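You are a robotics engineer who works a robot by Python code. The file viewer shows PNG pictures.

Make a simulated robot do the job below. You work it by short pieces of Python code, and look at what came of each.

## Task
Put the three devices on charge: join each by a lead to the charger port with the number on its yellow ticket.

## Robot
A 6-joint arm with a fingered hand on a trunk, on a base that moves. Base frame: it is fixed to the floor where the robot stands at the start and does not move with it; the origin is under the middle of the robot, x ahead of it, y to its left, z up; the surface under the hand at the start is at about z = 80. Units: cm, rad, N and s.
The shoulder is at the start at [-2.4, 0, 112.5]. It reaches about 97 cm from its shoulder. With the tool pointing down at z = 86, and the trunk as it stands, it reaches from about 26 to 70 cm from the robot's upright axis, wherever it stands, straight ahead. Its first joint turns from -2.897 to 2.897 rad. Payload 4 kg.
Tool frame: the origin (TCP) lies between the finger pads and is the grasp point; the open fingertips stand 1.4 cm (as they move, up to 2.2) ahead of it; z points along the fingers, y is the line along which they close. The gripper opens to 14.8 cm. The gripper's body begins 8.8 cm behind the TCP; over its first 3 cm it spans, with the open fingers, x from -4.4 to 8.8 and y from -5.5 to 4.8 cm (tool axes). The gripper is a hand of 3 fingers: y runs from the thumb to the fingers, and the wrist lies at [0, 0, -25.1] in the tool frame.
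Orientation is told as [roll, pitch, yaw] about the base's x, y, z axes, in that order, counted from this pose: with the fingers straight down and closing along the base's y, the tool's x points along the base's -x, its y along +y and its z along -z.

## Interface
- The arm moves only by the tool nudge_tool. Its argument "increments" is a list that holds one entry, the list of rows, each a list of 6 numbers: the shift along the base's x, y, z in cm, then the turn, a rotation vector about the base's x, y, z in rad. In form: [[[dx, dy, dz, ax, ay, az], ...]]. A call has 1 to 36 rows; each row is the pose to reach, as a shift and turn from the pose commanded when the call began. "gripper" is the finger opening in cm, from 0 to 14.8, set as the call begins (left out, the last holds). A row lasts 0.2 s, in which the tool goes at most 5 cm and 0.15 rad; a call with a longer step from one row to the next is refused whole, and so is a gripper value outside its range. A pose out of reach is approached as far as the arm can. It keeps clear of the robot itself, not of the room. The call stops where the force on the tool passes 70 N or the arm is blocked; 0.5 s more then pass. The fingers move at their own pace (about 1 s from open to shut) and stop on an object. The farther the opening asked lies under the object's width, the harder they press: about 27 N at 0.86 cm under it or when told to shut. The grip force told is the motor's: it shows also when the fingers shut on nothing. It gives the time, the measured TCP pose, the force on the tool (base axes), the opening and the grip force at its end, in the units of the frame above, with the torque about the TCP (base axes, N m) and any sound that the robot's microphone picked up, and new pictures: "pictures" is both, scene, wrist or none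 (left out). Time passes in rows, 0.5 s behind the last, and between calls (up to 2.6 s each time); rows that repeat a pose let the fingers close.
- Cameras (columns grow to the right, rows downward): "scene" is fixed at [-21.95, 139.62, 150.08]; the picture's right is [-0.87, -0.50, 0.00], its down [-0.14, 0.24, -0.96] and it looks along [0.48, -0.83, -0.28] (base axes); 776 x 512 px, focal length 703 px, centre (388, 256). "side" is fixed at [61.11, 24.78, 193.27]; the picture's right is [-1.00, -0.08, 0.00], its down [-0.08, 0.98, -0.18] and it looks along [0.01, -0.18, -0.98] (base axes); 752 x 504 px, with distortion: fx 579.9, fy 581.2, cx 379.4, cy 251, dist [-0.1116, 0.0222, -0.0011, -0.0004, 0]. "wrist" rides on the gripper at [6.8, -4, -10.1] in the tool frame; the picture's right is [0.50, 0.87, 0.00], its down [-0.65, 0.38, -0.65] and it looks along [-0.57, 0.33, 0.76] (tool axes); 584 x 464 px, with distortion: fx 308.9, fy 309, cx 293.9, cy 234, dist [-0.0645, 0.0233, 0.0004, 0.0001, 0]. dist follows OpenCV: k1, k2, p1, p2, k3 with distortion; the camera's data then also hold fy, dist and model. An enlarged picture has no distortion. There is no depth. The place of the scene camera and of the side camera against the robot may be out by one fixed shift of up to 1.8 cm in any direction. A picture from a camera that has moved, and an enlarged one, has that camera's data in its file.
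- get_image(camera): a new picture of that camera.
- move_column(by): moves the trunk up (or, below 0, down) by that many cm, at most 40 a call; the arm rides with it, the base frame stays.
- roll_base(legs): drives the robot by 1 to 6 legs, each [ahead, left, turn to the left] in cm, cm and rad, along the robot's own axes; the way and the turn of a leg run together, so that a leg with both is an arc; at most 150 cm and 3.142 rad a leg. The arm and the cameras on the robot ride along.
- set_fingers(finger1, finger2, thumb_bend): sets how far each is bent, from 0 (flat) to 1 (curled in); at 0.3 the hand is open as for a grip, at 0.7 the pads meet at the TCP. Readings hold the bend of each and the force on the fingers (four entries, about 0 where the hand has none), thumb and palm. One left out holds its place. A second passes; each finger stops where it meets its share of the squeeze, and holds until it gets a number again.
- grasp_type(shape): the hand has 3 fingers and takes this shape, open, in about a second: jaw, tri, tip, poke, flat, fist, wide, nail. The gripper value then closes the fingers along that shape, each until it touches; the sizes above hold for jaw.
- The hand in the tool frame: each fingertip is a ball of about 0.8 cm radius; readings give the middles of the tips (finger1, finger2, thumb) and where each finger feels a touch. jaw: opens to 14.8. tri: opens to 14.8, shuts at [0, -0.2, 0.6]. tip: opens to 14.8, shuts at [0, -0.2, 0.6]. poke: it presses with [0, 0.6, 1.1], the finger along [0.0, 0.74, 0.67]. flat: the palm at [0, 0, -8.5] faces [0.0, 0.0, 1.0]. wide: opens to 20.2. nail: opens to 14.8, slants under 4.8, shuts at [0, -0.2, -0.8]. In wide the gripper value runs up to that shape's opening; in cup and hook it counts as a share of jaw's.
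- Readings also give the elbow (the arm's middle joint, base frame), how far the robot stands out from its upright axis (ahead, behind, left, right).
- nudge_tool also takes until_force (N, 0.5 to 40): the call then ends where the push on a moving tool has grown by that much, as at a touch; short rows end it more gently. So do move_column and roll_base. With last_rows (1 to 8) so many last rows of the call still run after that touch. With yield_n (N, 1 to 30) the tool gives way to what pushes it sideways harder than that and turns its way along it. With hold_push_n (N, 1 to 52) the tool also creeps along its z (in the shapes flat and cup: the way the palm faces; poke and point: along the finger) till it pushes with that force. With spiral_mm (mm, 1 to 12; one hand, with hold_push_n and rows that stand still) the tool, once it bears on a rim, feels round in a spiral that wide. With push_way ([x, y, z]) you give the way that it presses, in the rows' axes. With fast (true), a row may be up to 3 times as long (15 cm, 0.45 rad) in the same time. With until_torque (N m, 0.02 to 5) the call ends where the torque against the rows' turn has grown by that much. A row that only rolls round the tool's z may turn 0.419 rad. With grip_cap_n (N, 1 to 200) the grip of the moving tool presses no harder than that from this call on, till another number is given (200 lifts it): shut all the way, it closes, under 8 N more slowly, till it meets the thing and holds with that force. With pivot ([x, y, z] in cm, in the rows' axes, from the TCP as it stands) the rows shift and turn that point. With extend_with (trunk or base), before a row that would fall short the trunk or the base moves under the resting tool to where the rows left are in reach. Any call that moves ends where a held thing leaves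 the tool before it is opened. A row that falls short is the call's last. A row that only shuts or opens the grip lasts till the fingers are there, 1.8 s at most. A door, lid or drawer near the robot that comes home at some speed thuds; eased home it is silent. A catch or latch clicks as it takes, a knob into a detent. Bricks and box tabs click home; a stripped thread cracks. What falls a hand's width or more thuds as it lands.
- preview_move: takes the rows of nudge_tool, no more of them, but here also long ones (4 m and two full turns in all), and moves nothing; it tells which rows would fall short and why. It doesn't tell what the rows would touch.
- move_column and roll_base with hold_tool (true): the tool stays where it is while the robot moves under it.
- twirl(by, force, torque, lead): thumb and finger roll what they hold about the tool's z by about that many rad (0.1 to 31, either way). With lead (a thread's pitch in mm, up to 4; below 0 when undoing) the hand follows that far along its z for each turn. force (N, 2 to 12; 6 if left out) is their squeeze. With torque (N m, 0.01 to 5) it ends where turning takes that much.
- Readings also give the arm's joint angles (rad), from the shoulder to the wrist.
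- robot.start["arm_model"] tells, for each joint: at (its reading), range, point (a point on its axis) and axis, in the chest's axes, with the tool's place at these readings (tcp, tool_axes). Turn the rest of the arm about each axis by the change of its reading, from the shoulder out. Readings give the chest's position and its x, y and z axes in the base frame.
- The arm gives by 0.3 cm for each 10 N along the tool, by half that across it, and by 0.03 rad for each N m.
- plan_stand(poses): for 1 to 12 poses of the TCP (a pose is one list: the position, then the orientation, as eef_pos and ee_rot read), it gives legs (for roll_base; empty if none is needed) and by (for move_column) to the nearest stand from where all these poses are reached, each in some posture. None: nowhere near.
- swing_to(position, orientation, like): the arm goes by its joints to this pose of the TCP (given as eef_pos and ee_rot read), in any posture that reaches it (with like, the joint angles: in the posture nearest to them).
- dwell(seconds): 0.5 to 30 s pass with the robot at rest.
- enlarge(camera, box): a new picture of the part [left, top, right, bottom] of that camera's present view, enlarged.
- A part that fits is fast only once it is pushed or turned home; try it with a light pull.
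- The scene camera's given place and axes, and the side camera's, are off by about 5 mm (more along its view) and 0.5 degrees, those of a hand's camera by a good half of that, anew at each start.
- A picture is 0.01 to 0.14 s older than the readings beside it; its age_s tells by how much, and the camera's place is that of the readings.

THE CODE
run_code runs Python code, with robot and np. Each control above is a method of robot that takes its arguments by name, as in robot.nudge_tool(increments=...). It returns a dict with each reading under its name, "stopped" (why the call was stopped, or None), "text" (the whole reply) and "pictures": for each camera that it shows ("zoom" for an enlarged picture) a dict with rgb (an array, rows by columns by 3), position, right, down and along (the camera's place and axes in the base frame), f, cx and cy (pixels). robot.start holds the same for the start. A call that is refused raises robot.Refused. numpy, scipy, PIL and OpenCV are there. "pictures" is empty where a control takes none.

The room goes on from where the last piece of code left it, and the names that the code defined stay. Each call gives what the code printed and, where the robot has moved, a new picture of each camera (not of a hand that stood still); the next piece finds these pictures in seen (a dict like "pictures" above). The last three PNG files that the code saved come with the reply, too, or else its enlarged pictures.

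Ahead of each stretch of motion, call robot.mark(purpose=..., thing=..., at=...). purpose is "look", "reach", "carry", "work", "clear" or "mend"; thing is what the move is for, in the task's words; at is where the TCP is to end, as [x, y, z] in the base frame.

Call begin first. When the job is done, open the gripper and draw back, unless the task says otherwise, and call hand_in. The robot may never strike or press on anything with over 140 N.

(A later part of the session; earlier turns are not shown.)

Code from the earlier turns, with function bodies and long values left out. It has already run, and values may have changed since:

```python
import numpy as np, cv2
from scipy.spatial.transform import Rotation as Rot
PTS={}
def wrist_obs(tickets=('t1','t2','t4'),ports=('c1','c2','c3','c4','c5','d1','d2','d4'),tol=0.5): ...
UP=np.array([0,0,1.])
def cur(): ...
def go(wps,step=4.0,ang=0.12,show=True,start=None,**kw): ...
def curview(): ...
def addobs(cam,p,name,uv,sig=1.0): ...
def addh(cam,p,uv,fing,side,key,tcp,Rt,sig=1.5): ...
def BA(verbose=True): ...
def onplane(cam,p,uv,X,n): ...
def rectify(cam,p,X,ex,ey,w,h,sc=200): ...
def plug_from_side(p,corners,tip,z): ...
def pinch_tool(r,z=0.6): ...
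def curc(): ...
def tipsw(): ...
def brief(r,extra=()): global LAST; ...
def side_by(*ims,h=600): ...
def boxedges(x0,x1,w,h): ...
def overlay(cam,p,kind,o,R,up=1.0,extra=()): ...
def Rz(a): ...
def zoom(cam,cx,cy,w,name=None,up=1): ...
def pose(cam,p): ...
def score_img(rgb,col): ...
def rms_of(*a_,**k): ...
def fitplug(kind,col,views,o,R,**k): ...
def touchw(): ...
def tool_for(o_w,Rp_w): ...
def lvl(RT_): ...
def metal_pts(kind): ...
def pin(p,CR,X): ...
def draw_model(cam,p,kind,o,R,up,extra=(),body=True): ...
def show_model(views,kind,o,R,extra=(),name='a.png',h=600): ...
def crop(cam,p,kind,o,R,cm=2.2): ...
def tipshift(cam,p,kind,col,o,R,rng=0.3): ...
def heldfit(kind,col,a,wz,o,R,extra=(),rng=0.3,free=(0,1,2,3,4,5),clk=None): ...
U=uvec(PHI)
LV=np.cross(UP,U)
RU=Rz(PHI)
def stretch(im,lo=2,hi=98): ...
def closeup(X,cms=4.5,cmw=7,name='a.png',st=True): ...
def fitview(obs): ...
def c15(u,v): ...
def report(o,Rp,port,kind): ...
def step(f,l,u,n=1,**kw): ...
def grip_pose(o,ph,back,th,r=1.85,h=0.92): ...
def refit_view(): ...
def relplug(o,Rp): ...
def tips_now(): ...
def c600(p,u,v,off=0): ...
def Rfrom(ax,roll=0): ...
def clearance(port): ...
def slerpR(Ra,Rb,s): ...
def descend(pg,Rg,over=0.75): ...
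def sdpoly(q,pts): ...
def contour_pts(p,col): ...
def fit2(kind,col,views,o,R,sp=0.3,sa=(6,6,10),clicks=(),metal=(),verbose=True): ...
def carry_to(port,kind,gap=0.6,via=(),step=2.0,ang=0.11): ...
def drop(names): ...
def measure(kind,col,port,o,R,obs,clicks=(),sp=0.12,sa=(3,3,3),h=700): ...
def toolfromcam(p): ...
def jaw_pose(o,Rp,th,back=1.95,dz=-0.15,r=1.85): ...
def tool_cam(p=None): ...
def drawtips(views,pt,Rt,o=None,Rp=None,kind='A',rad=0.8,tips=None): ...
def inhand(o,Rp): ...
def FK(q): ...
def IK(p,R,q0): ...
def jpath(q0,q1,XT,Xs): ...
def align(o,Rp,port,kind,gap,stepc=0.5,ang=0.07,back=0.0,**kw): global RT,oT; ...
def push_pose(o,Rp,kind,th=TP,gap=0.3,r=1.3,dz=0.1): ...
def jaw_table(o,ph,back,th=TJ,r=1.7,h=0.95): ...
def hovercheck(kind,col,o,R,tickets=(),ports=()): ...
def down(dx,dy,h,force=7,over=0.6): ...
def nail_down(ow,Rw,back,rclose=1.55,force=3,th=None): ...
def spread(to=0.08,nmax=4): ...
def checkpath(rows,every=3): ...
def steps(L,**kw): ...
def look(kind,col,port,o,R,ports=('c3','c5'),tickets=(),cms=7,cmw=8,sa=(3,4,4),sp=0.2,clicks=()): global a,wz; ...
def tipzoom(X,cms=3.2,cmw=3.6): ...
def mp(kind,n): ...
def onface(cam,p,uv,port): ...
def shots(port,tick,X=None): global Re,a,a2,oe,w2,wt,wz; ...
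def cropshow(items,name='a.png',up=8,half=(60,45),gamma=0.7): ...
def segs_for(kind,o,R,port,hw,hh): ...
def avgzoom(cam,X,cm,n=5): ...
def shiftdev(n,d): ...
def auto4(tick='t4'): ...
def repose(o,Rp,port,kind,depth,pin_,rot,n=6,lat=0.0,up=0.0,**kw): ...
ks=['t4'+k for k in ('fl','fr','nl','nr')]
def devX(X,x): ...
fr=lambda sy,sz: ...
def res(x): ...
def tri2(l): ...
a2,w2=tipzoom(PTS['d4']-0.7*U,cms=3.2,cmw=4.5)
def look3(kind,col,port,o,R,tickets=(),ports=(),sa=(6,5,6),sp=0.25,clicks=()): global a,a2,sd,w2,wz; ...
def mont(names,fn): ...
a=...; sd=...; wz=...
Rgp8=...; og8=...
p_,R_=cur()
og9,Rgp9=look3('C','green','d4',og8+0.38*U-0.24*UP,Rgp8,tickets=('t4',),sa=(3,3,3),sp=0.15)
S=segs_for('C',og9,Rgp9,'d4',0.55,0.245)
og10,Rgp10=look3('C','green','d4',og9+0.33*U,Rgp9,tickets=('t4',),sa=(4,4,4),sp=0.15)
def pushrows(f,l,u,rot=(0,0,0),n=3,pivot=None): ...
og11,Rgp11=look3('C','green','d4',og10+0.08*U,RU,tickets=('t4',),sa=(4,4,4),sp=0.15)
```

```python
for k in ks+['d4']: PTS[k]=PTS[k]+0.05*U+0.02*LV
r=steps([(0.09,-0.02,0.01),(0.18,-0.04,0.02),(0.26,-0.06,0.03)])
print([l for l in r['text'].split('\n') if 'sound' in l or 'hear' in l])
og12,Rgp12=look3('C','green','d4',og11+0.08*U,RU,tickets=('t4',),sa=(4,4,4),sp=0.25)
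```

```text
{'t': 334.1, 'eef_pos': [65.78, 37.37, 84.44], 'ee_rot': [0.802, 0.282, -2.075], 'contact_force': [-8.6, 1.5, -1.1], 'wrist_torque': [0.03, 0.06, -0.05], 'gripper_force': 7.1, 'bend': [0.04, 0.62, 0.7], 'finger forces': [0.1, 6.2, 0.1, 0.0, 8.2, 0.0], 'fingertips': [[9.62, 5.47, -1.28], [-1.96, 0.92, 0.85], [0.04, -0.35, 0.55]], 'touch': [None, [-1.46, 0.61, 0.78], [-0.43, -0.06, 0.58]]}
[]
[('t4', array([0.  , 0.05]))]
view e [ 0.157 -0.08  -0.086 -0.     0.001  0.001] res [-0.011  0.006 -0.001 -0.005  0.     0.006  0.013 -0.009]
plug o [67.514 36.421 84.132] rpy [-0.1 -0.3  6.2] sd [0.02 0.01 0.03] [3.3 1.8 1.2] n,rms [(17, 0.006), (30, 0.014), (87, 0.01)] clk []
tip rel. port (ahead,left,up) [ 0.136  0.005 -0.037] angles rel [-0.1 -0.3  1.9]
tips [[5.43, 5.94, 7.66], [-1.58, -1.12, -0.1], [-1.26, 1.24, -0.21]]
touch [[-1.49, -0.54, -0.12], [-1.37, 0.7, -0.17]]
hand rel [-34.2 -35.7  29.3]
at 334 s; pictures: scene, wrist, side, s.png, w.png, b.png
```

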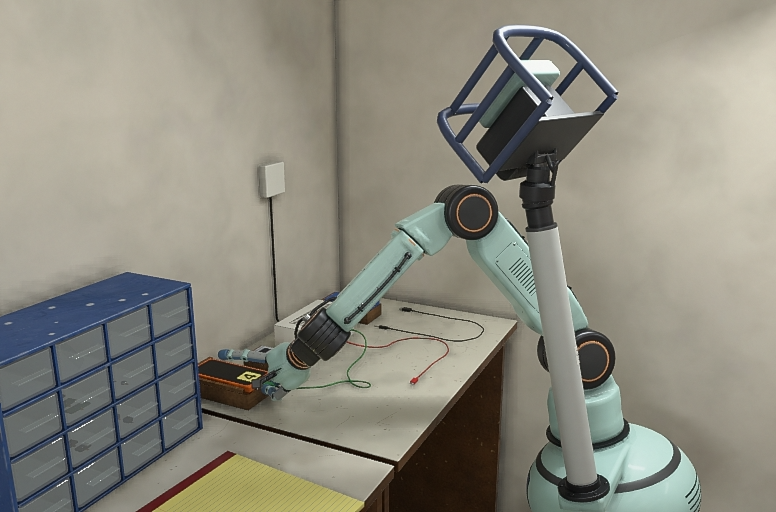

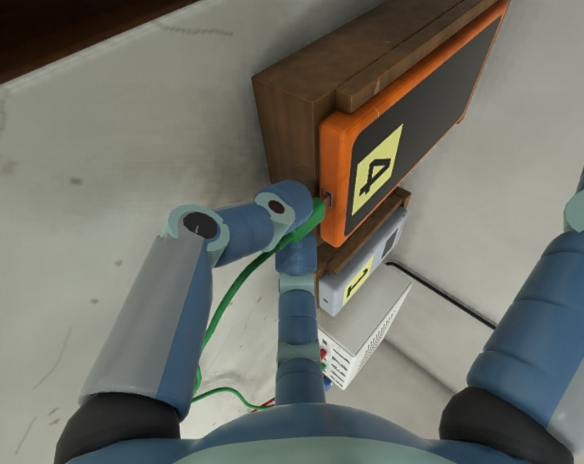

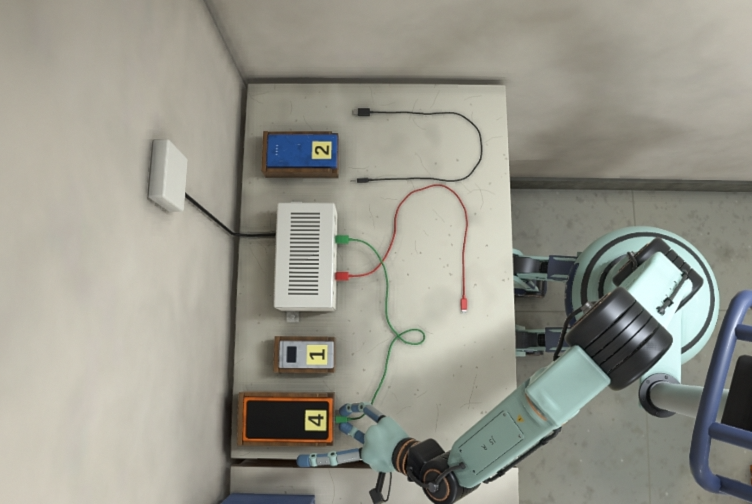

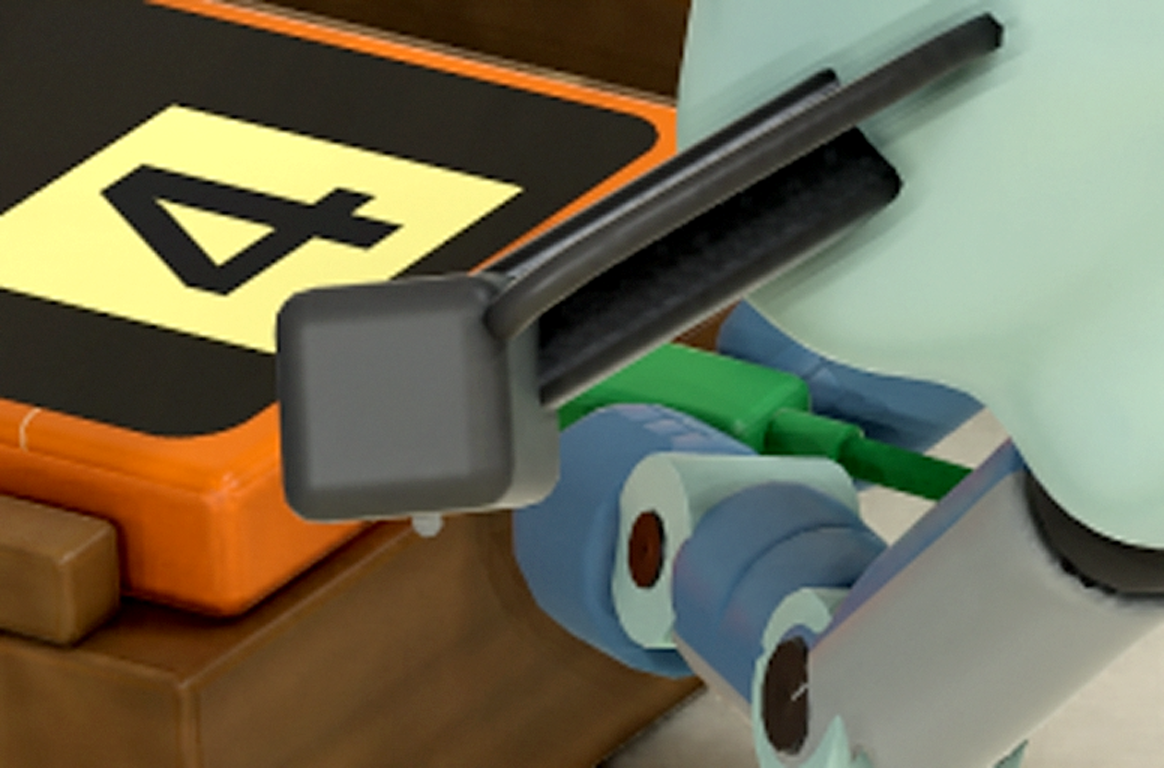

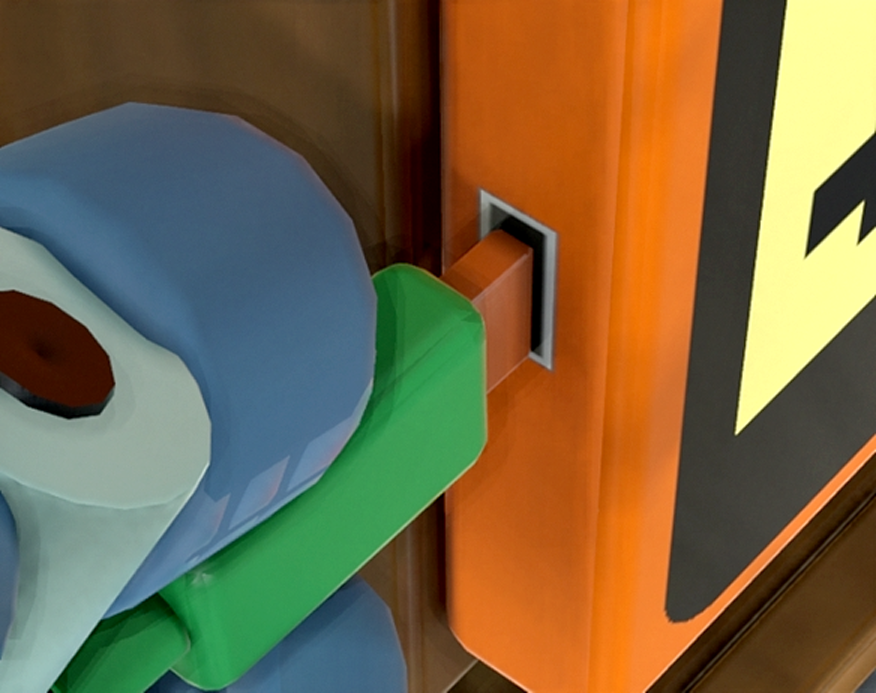

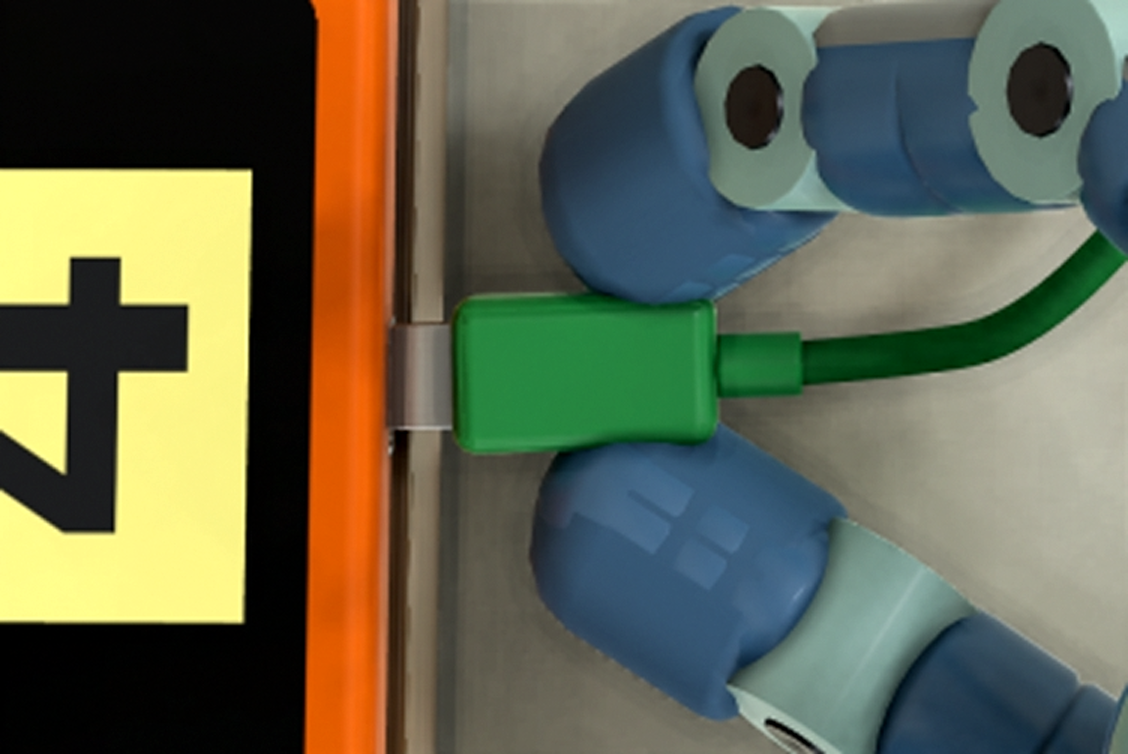

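```python
r=brief(robot.nudge_tool(increments=[[[float(v) for v in -0.1*U]+[0,0,0]]],grip_cap_n=24))
if r['finger forces'][1]<9:
    r=brief(robot.set_fingers(finger2=0.72))
og13,Rgp13=look3('C','green','d4',og12,RU,tickets=('t4',),sa=(5,4,4),sp=0.2)
```

```text
{'t': 334.8, 'eef_pos': [65.94, 37.15, 84.39], 'ee_rot': [0.802, 0.282, -2.078], 'contact_force': [-2.2, -1.4, 0.1], 'wrist_torque': [-0.03, -0.03, -0.01], 'gripper_force': 4.2, 'bend': [0.04, 0.63, 0.67], 'finger forces': [0.0, 5.0, 0.0, 0.0, 3.8, 0.1], 'fingertips': [[9.62, 5.47, -1.28], [-1.79, 0.74, 0.77], [0.0, -0.8, 0.23]], 'touch': [None, [-1.34, 0.37, 0.73], [-0.46, -0.42, 0.39]]}
{'t': 335.7, 'eef_pos': [65.79, 37.33, 84.47], 'ee_rot': [0.801, 0.281, -2.074], 'contact_force': [-4.7, -0.8, -0.8], 'mean force': [-4.59, -0.64, -0.92], 'wrist_torque': [0.03, 0.05, -0.05], 'gripper_force': 8.2, 'bend': [0.04, 0.62, 0.72], 'finger forces': [0.1, 8.1, 0.0, 0.1, 8.3, 0.1], 'fingertips': [[9.62, 5.47, -1.28], [-1.8, 0.92, 0.91], [0.0, -0.42, 0.42]], 'touch': [None, [-1.44, 0.58, 0.8], [-0.43, -0.15, 0.62]]}
[('t4', array([ 0.06, -0.09]))]
view e [ 0.026 -0.166 -0.052 -0.     0.001  0.001] res [-0.01   0.008  0.003 -0.016 -0.003  0.009  0.01  -0.   ]
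plug o [67.503 36.444 84.173] rpy [ 1.9 -1.5  6.2] sd [0.02 0.02 0.03] [2.6 2.1 1.4] n,rms [(14, 0.017), (25, 0.016), (84, 0.018)] clk []
tip rel. port (ahead,left,up) [0.127 0.029 0.017] angles rel [ 1.9 -1.5  1.9]
tips [[5.65, 6.03, 7.22], [-1.39, -1.2, -0.13], [-1.36, 1.09, -0.31]]
touch [[-1.43, -0.7, -0.21], [-1.33, 0.55, -0.36]]
hand rel [-35.5 -33.6  30.2]
at 336 s; pictures: scene, wrist, side, s.png, w.png, b.png
```

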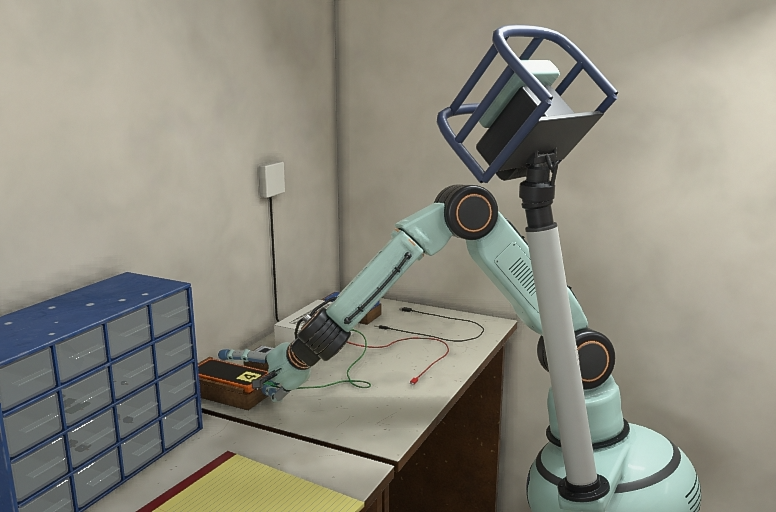

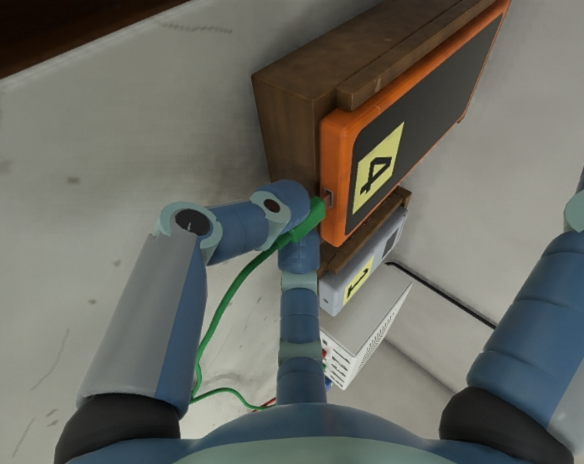

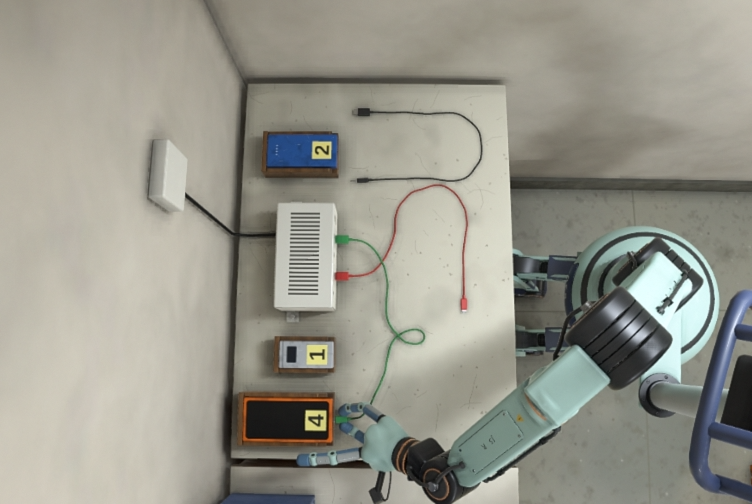

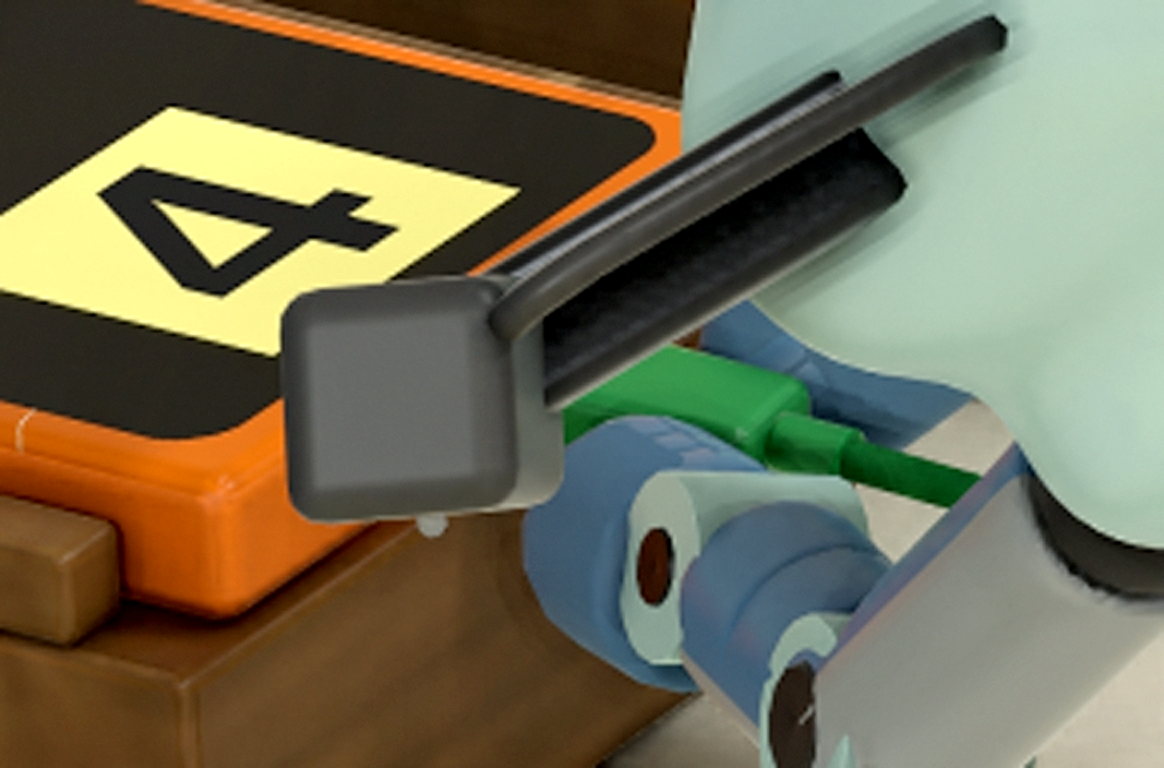

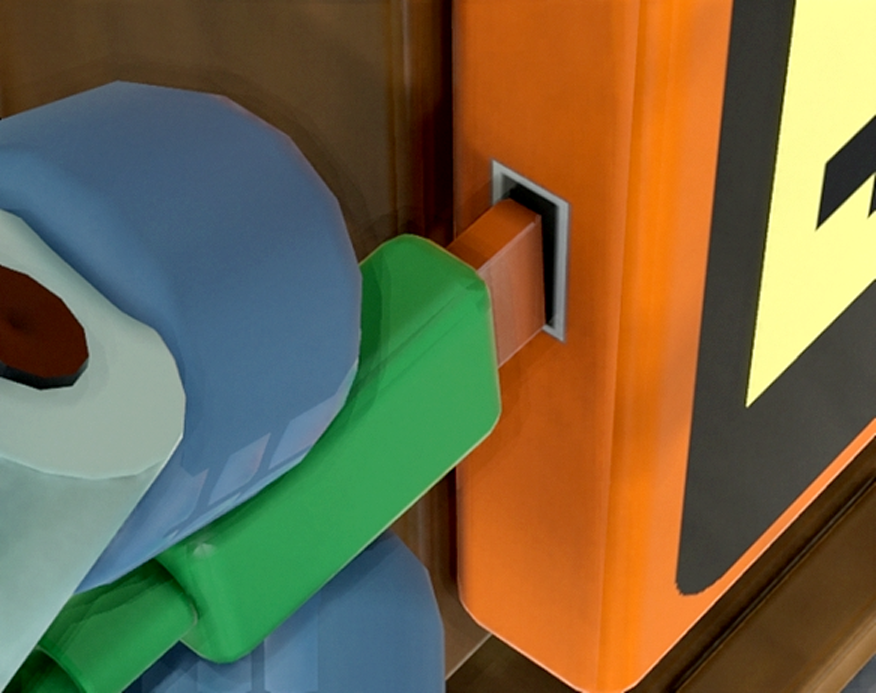

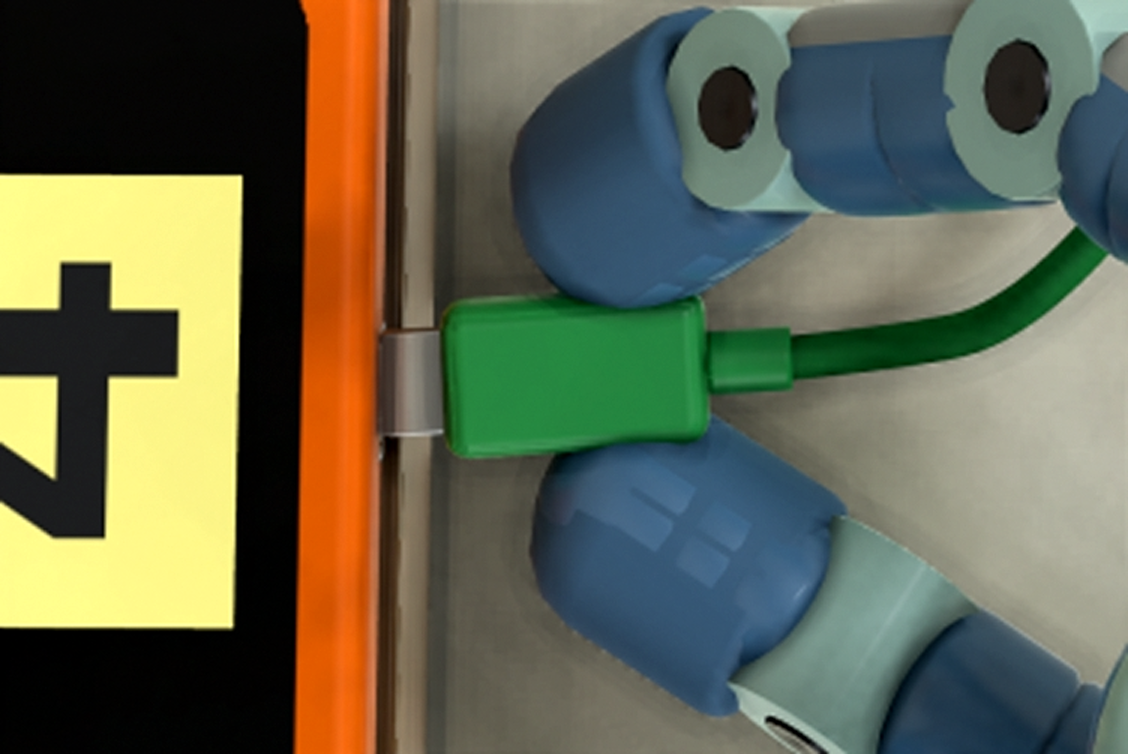

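```python
r=brief(robot.set_fingers(finger2=0.78))
og13,Rgp13=look3('C','green','d4',og13,Rgp13,tickets=('t4',),sa=(5,4,4),sp=0.2)
```

```text
{'t': 336.6, 'eef_pos': [65.79, 37.33, 84.48], 'ee_rot': [0.801, 0.281, -2.074], 'contact_force': [-5.1, 0.0, -0.1], 'mean force': [-5.03, -0.36, -0.9], 'wrist_torque': [0.03, 0.03, -0.02], 'gripper_force': 8.2, 'bend': [0.04, 0.62, 0.72], 'finger forces': [0.0, 8.7, 0.0, 0.0, 8.7, 0.0], 'fingertips': [[9.62, 5.47, -1.28], [-1.8, 0.92, 0.91], [0.0, -0.42, 0.42]], 'touch': [None, [-1.4, 0.61, 0.87], [-0.35, -0.15, 0.63]]}
[('t4', array([ 0.06, -0.09]))]
view e [ 0.036 -0.175 -0.056 -0.     0.001  0.001] res [-0.011  0.01   0.006 -0.02  -0.003  0.013  0.008 -0.001]
plug o [67.508 36.462 84.174] rpy [ 2.  -2.4  7.3] sd [0.02 0.02 0.03] [2.4 2.  1.4] n,rms [(16, 0.018), (27, 0.016), (83, 0.014)] clk []
tip rel. port (ahead,left,up) [0.133 0.06  0.029] angles rel [ 2.  -2.4  3.1]
tips [[5.88, 5.91, 7.11], [-1.41, -1.2, -0.11], [-1.33, 1.09, -0.29]]
touch [[-1.35, -0.71, -0.21], [-1.26, 0.6, -0.33]]
hand rel [-35.2 -32.7  28.8]
at 337 s; pictures: scene, wrist, side, s.png, w.png, b.png
```

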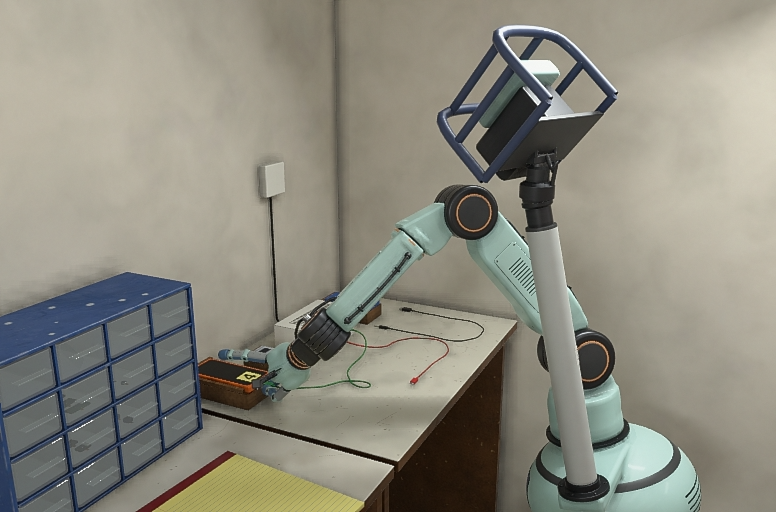

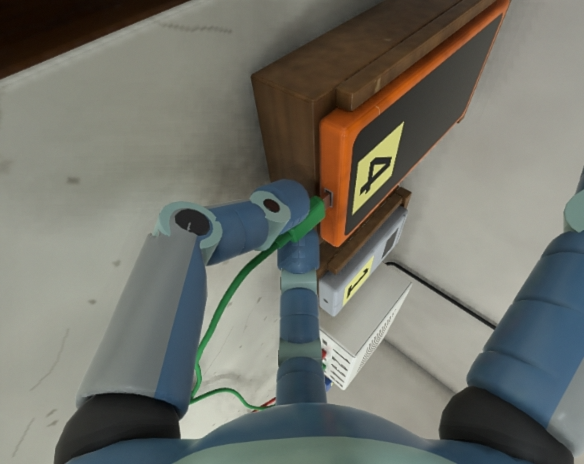

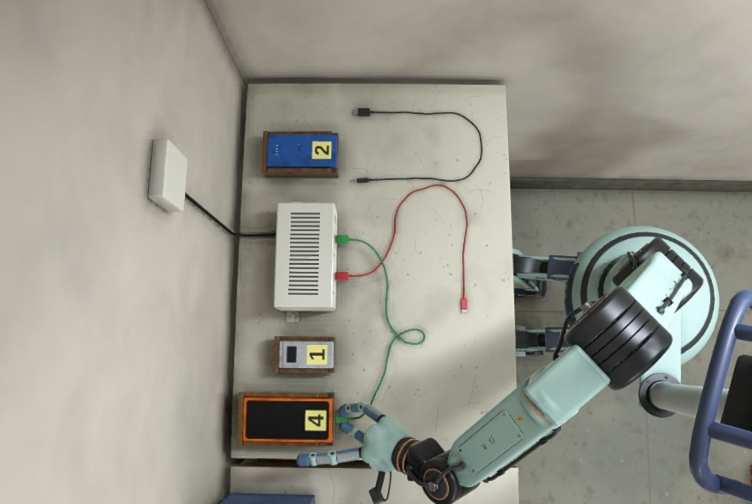

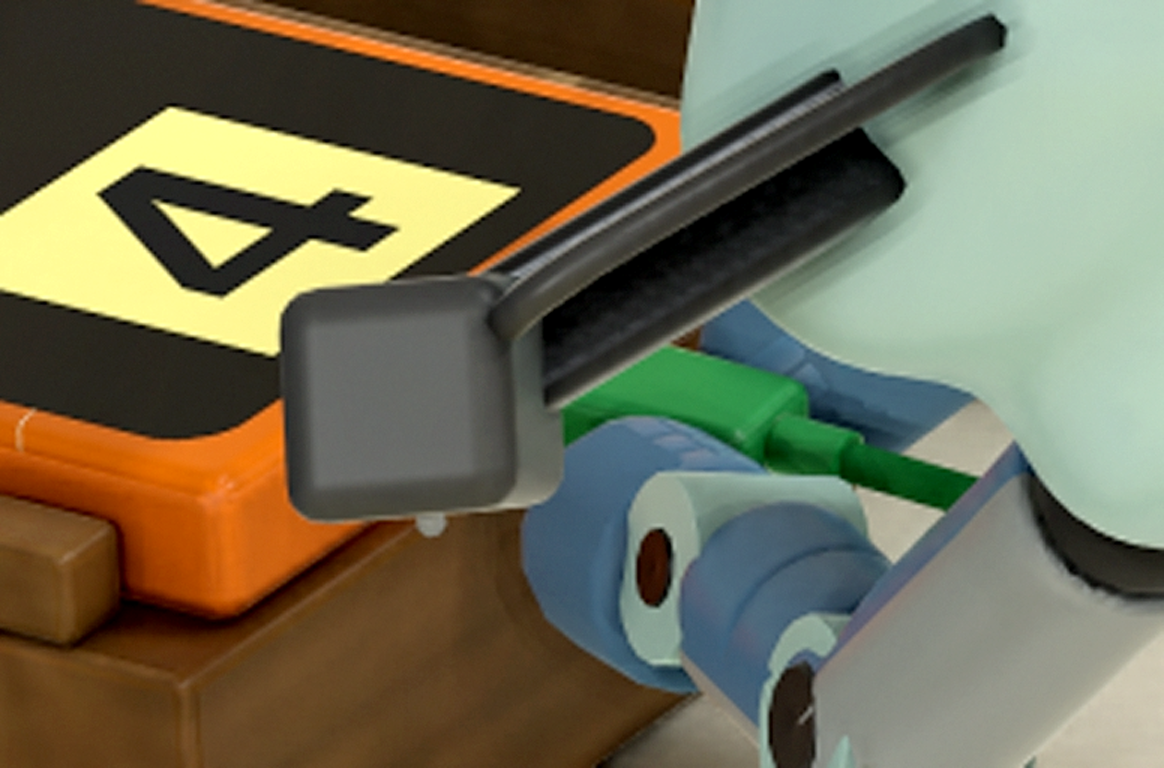

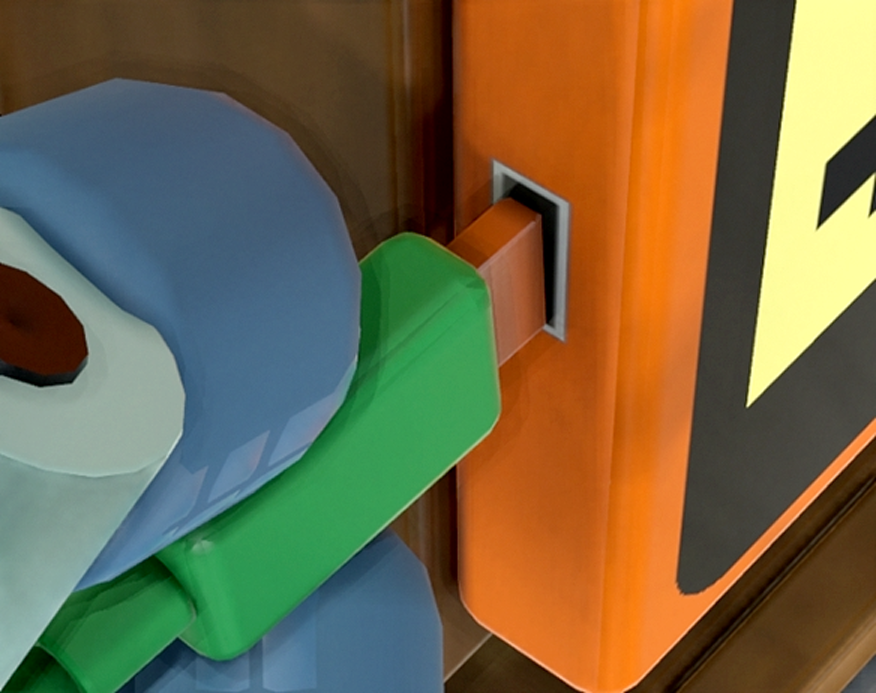

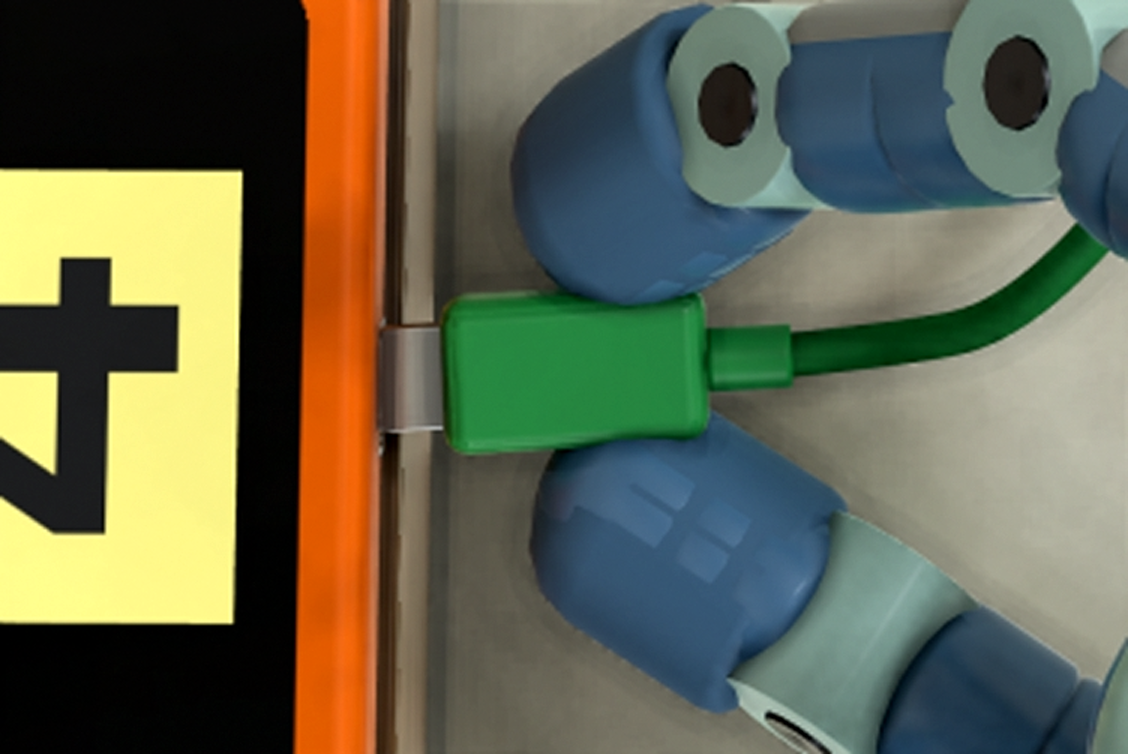

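```python
r=brief(robot.nudge_tool(increments=[pushrows(0.36,0.0,0.04,(2,0,0),n=3,pivot=og13+Rgp13@[-1.4,0,0])]))
og14,Rgp14=look3('C','green','d4',og13+0.05*U,RU,tickets=('t4',),sa=(5,4,4),sp=0.3)
```

```text
{'t': 337.7, 'eef_pos': [66.15, 37.3, 84.44], 'ee_rot': [0.782, 0.311, -2.081], 'contact_force': [-8.6, 0.4, -1.0], 'wrist_torque': [0.04, 0.03, -0.09], 'gripper_force': 8.8, 'bend': [0.04, 0.63, 0.71], 'finger forces': [0.0, 8.5, 0.1, 0.0, 9.2, 0.0], 'fingertips': [[9.62, 5.47, -1.28], [-1.75, 0.69, 0.87], [-0.02, -0.64, 0.49]], 'touch': [None, [-1.43, 0.44, 0.81], [-0.45, -0.28, 0.61]]}
[('t4', 'no')]
no points in this view
plug o [67.612 36.503 84.311] rpy [ 1.  -3.   3.7] sd [0.02 0.01 0.04] [3.  2.5 0.4] n,rms [(16, 0.013), (24, 0.032), (78, 0.026)] clk []
tip rel. port (ahead,left,up) [0.239 0.05  0.172] angles rel [ 1.  -3.  -0.6]
tips [[5.76, 5.89, 7.32], [-1.3, -1.06, -0.35], [-1.32, 1.15, -0.49]]
touch [[-1.3, -0.65, -0.38], [-1.28, 0.58, -0.45]]
hand rel [-31.5 -33.8  30.3]
at 338 s; pictures: scene, wrist, side, s.png, w.png, b.png
```

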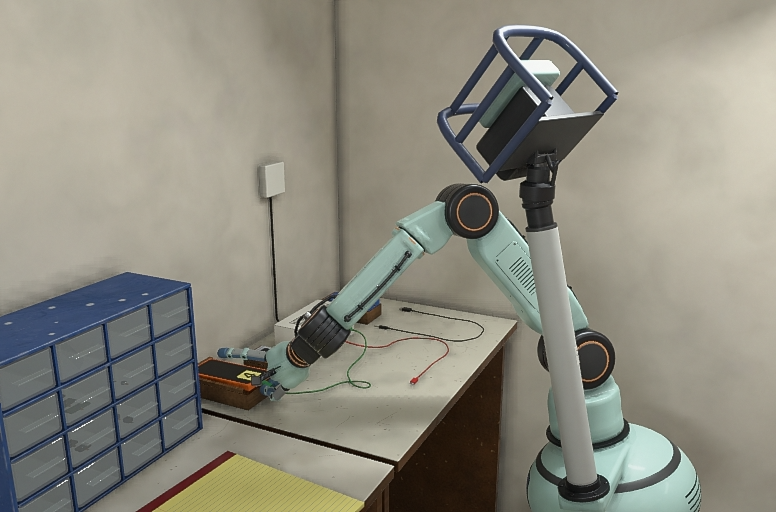

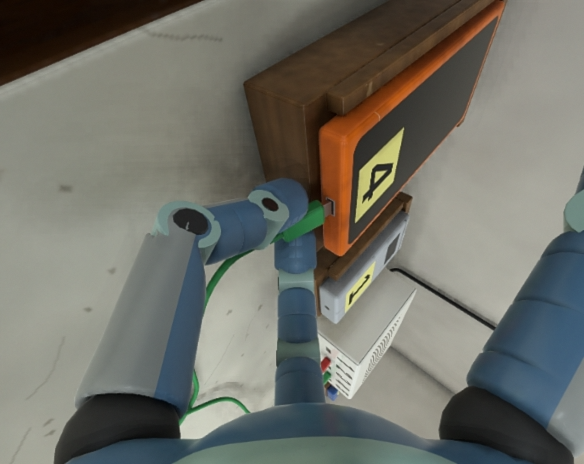

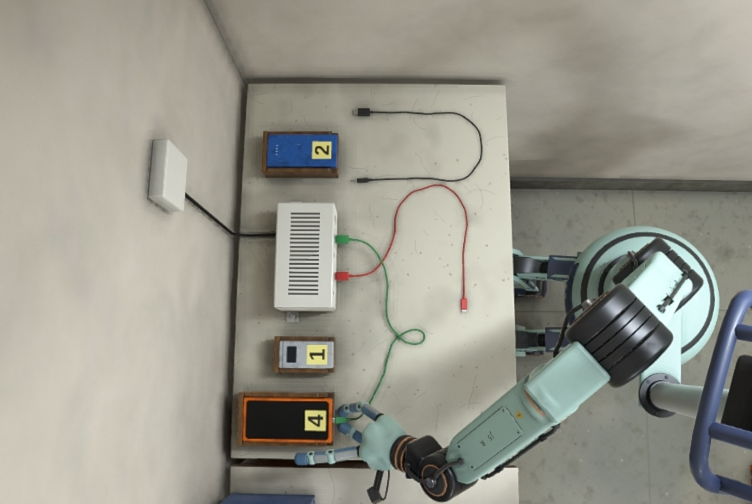

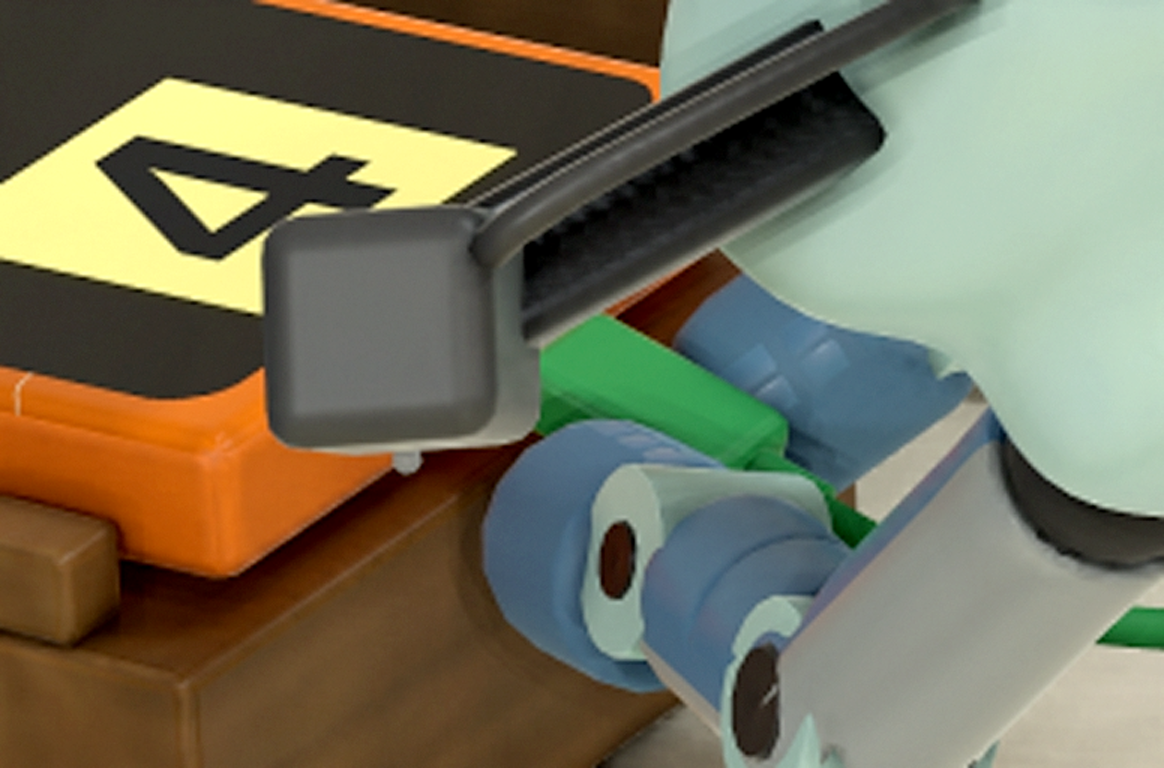

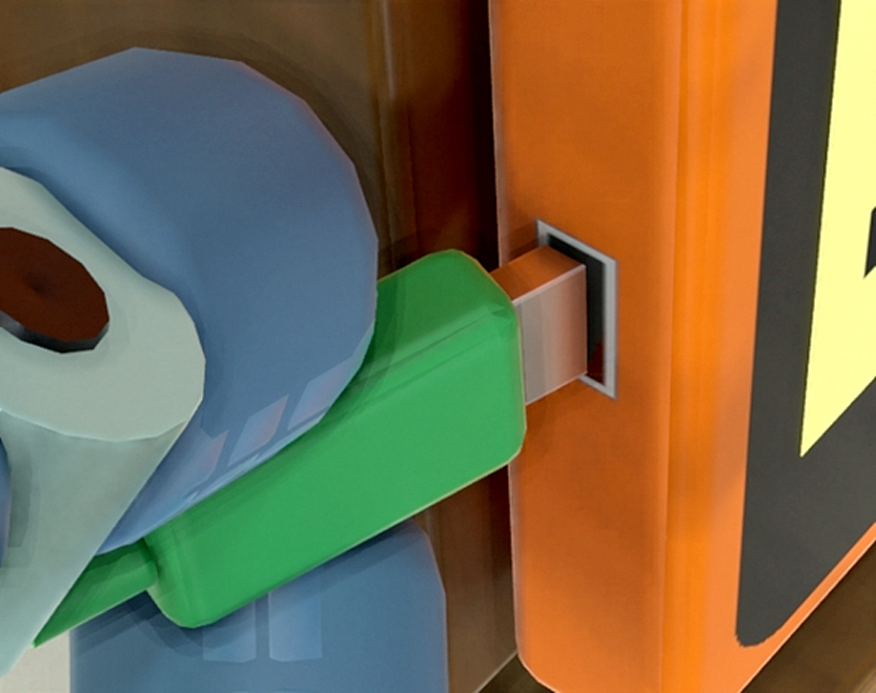

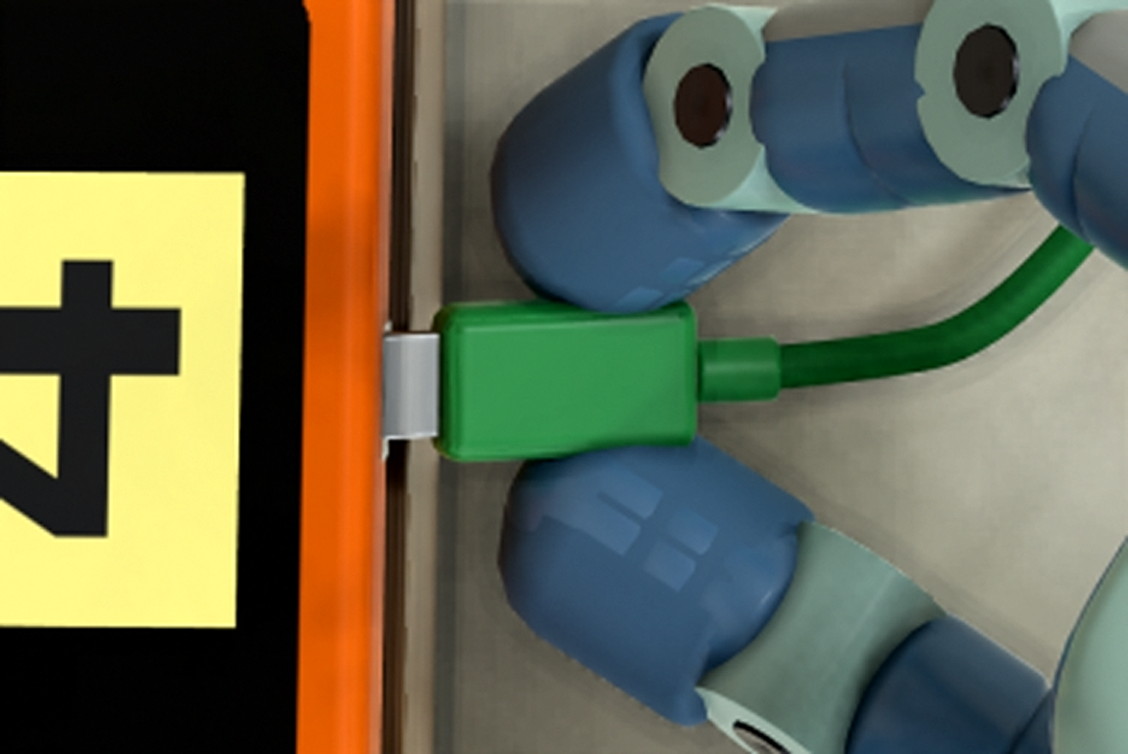

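```python
wrist_obs(('t1',),('d1',)); refit_view()
R0=RU@Rot.from_euler('xyz',[0,-12,1],degrees=True).as_matrix()
og14,Rgp14=fit2('C','green',[('scene',a),('wrist',wz),('side',sd)],og13+[0.05,0,0.2],R0,sp=0.3,sa=(5,8,4))
report(og14,Rgp14,'d4','C'); inhand(og14,Rgp14)
show_model([('scene',a),('side',sd),('wrist',wz)],'C',og14,Rgp14,h=480)
print('pinch axis pt',(og14+Rgp14@[-1.3,0,0]-PTS['d4'])@RU)
```

```text
[('t1', array([-0.03,  0.07])), ('d1', array([-0.03,  0.07]), np.float64(0.9))]
view e [ 0.039  0.1   -0.008 -0.001 -0.    -0.   ] res [ 0.001 -0.012  0.001  0.01  -0.003 -0.011 -0.002  0.009  0.002  0.001]
plug o [67.606 36.511 84.37 ] rpy [  0.4 -15.6   4.2] sd [0.02 0.02 0.04] [2.8 2.8 1.2] n,rms [(22, 0.011), (22, 0.007), (73, 0.025)] clk []
tip rel. port (ahead,left,up) [0.211 0.064 0.375] angles rel [  0.4 -15.6  -0.1]
tips [[7.32, 5.85, 5.84], [-1.32, -0.95, -0.14], [-1.34, 1.26, -0.26]]
touch [[-1.33, -0.54, -0.17], [-1.31, 0.69, -0.24]]
hand rel [-24.4 -22.9  26.2]
pinch axis pt [-1.677  0.068 -0.152]
at 338 s; pictures: none, as the robot has not moved
```

```python
piv=og14+Rgp14@[-1.32,0,0]
rows=pushrows(-0.36,-0.02,0.2,(0,16,0),n=7,pivot=piv)
# take the load off early in the move
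rows=[list(np.array(r_)+np.r_[-0.36*U*(min(1,(i+1)/3)-(i+1)/7),0,0,0]) for i,r_ in enumerate(rows)]
ok=checkpath(rows)
p_,R_=cur()
robot.mark(purpose='mend',thing='green lead plug, levelled in the orange device',at=[float(v) for v in p_+np.array(rows[-1][:3])])
r=brief(robot.nudge_tool(increments=[rows]))
og15,Rgp15=look3('C','green','d4',og13,RU,tickets=('t4',),sa=(5,8,4),sp=0.2)
print('pinch axis pt',(og15+Rgp15@[-1.3,0,0]-PTS['d4'])@RU)
```

```text
wrist [[-1.31, 0.81, 2.32], [-1.08, 0.82, 2.07], [-0.87, 0.87, 1.84]] min|q5| 0.8047186242578819 max dq 0.08241353419174668
every row is in reach
fingertips at the last pose, as now bent (base frame): [[74.3, 42.7, 90.0], [66.2, 35.3, 84.0], [66.1, 37.5, 83.9]]
{'t': 339.4, 'eef_pos': [66.18, 37.14, 84.72], 'ee_rot': [0.546, 0.15, -2.135], 'contact_force': [-3.1, -0.2, 0.8], 'wrist_torque': [0.0, -0.01, -0.01], 'gripper_force': 8.0, 'bend': [0.04, 0.63, 0.71], 'finger forces': [0.0, 8.6, 0.0, 0.1, 8.7, 0.1], 'fingertips': [[9.62, 5.47, -1.28], [-1.7, 0.97, 0.94], [-0.02, -0.57, 0.42]], 'touch': [None, [-1.27, 0.59, 0.77], [-0.42, -0.23, 0.6]]}
[('t4', array([-0.17,  0.05]))]
view e [ 0.277 -0.102 -0.031 -0.001  0.001  0.002] res [-0.019  0.007  0.01  -0.01  -0.006  0.009  0.019 -0.007]
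plug o [67.605 36.461 84.236] rpy [3.  1.1 7.1] sd [0.01 0.01 0.03] [2.  2.  1.1] n,rms [(35, 0.011), (36, 0.016), (84, 0.019)] clk []
tip rel. port (ahead,left,up) [0.229 0.048 0.051] angles rel [3.  1.1 2.8]
tips [[7.34, 5.55, 5.62], [-1.33, -1.23, -0.06], [-1.47, 1.09, -0.29]]
touch [[-1.37, -0.63, -0.08], [-1.42, 0.54, -0.3]]
hand rel [-27.1 -22.4  24.5]
pinch axis pt [-1.728 -0.047  0.087]
at 339 s; pictures: scene, wrist, side, s.png, w.png, b.png
```

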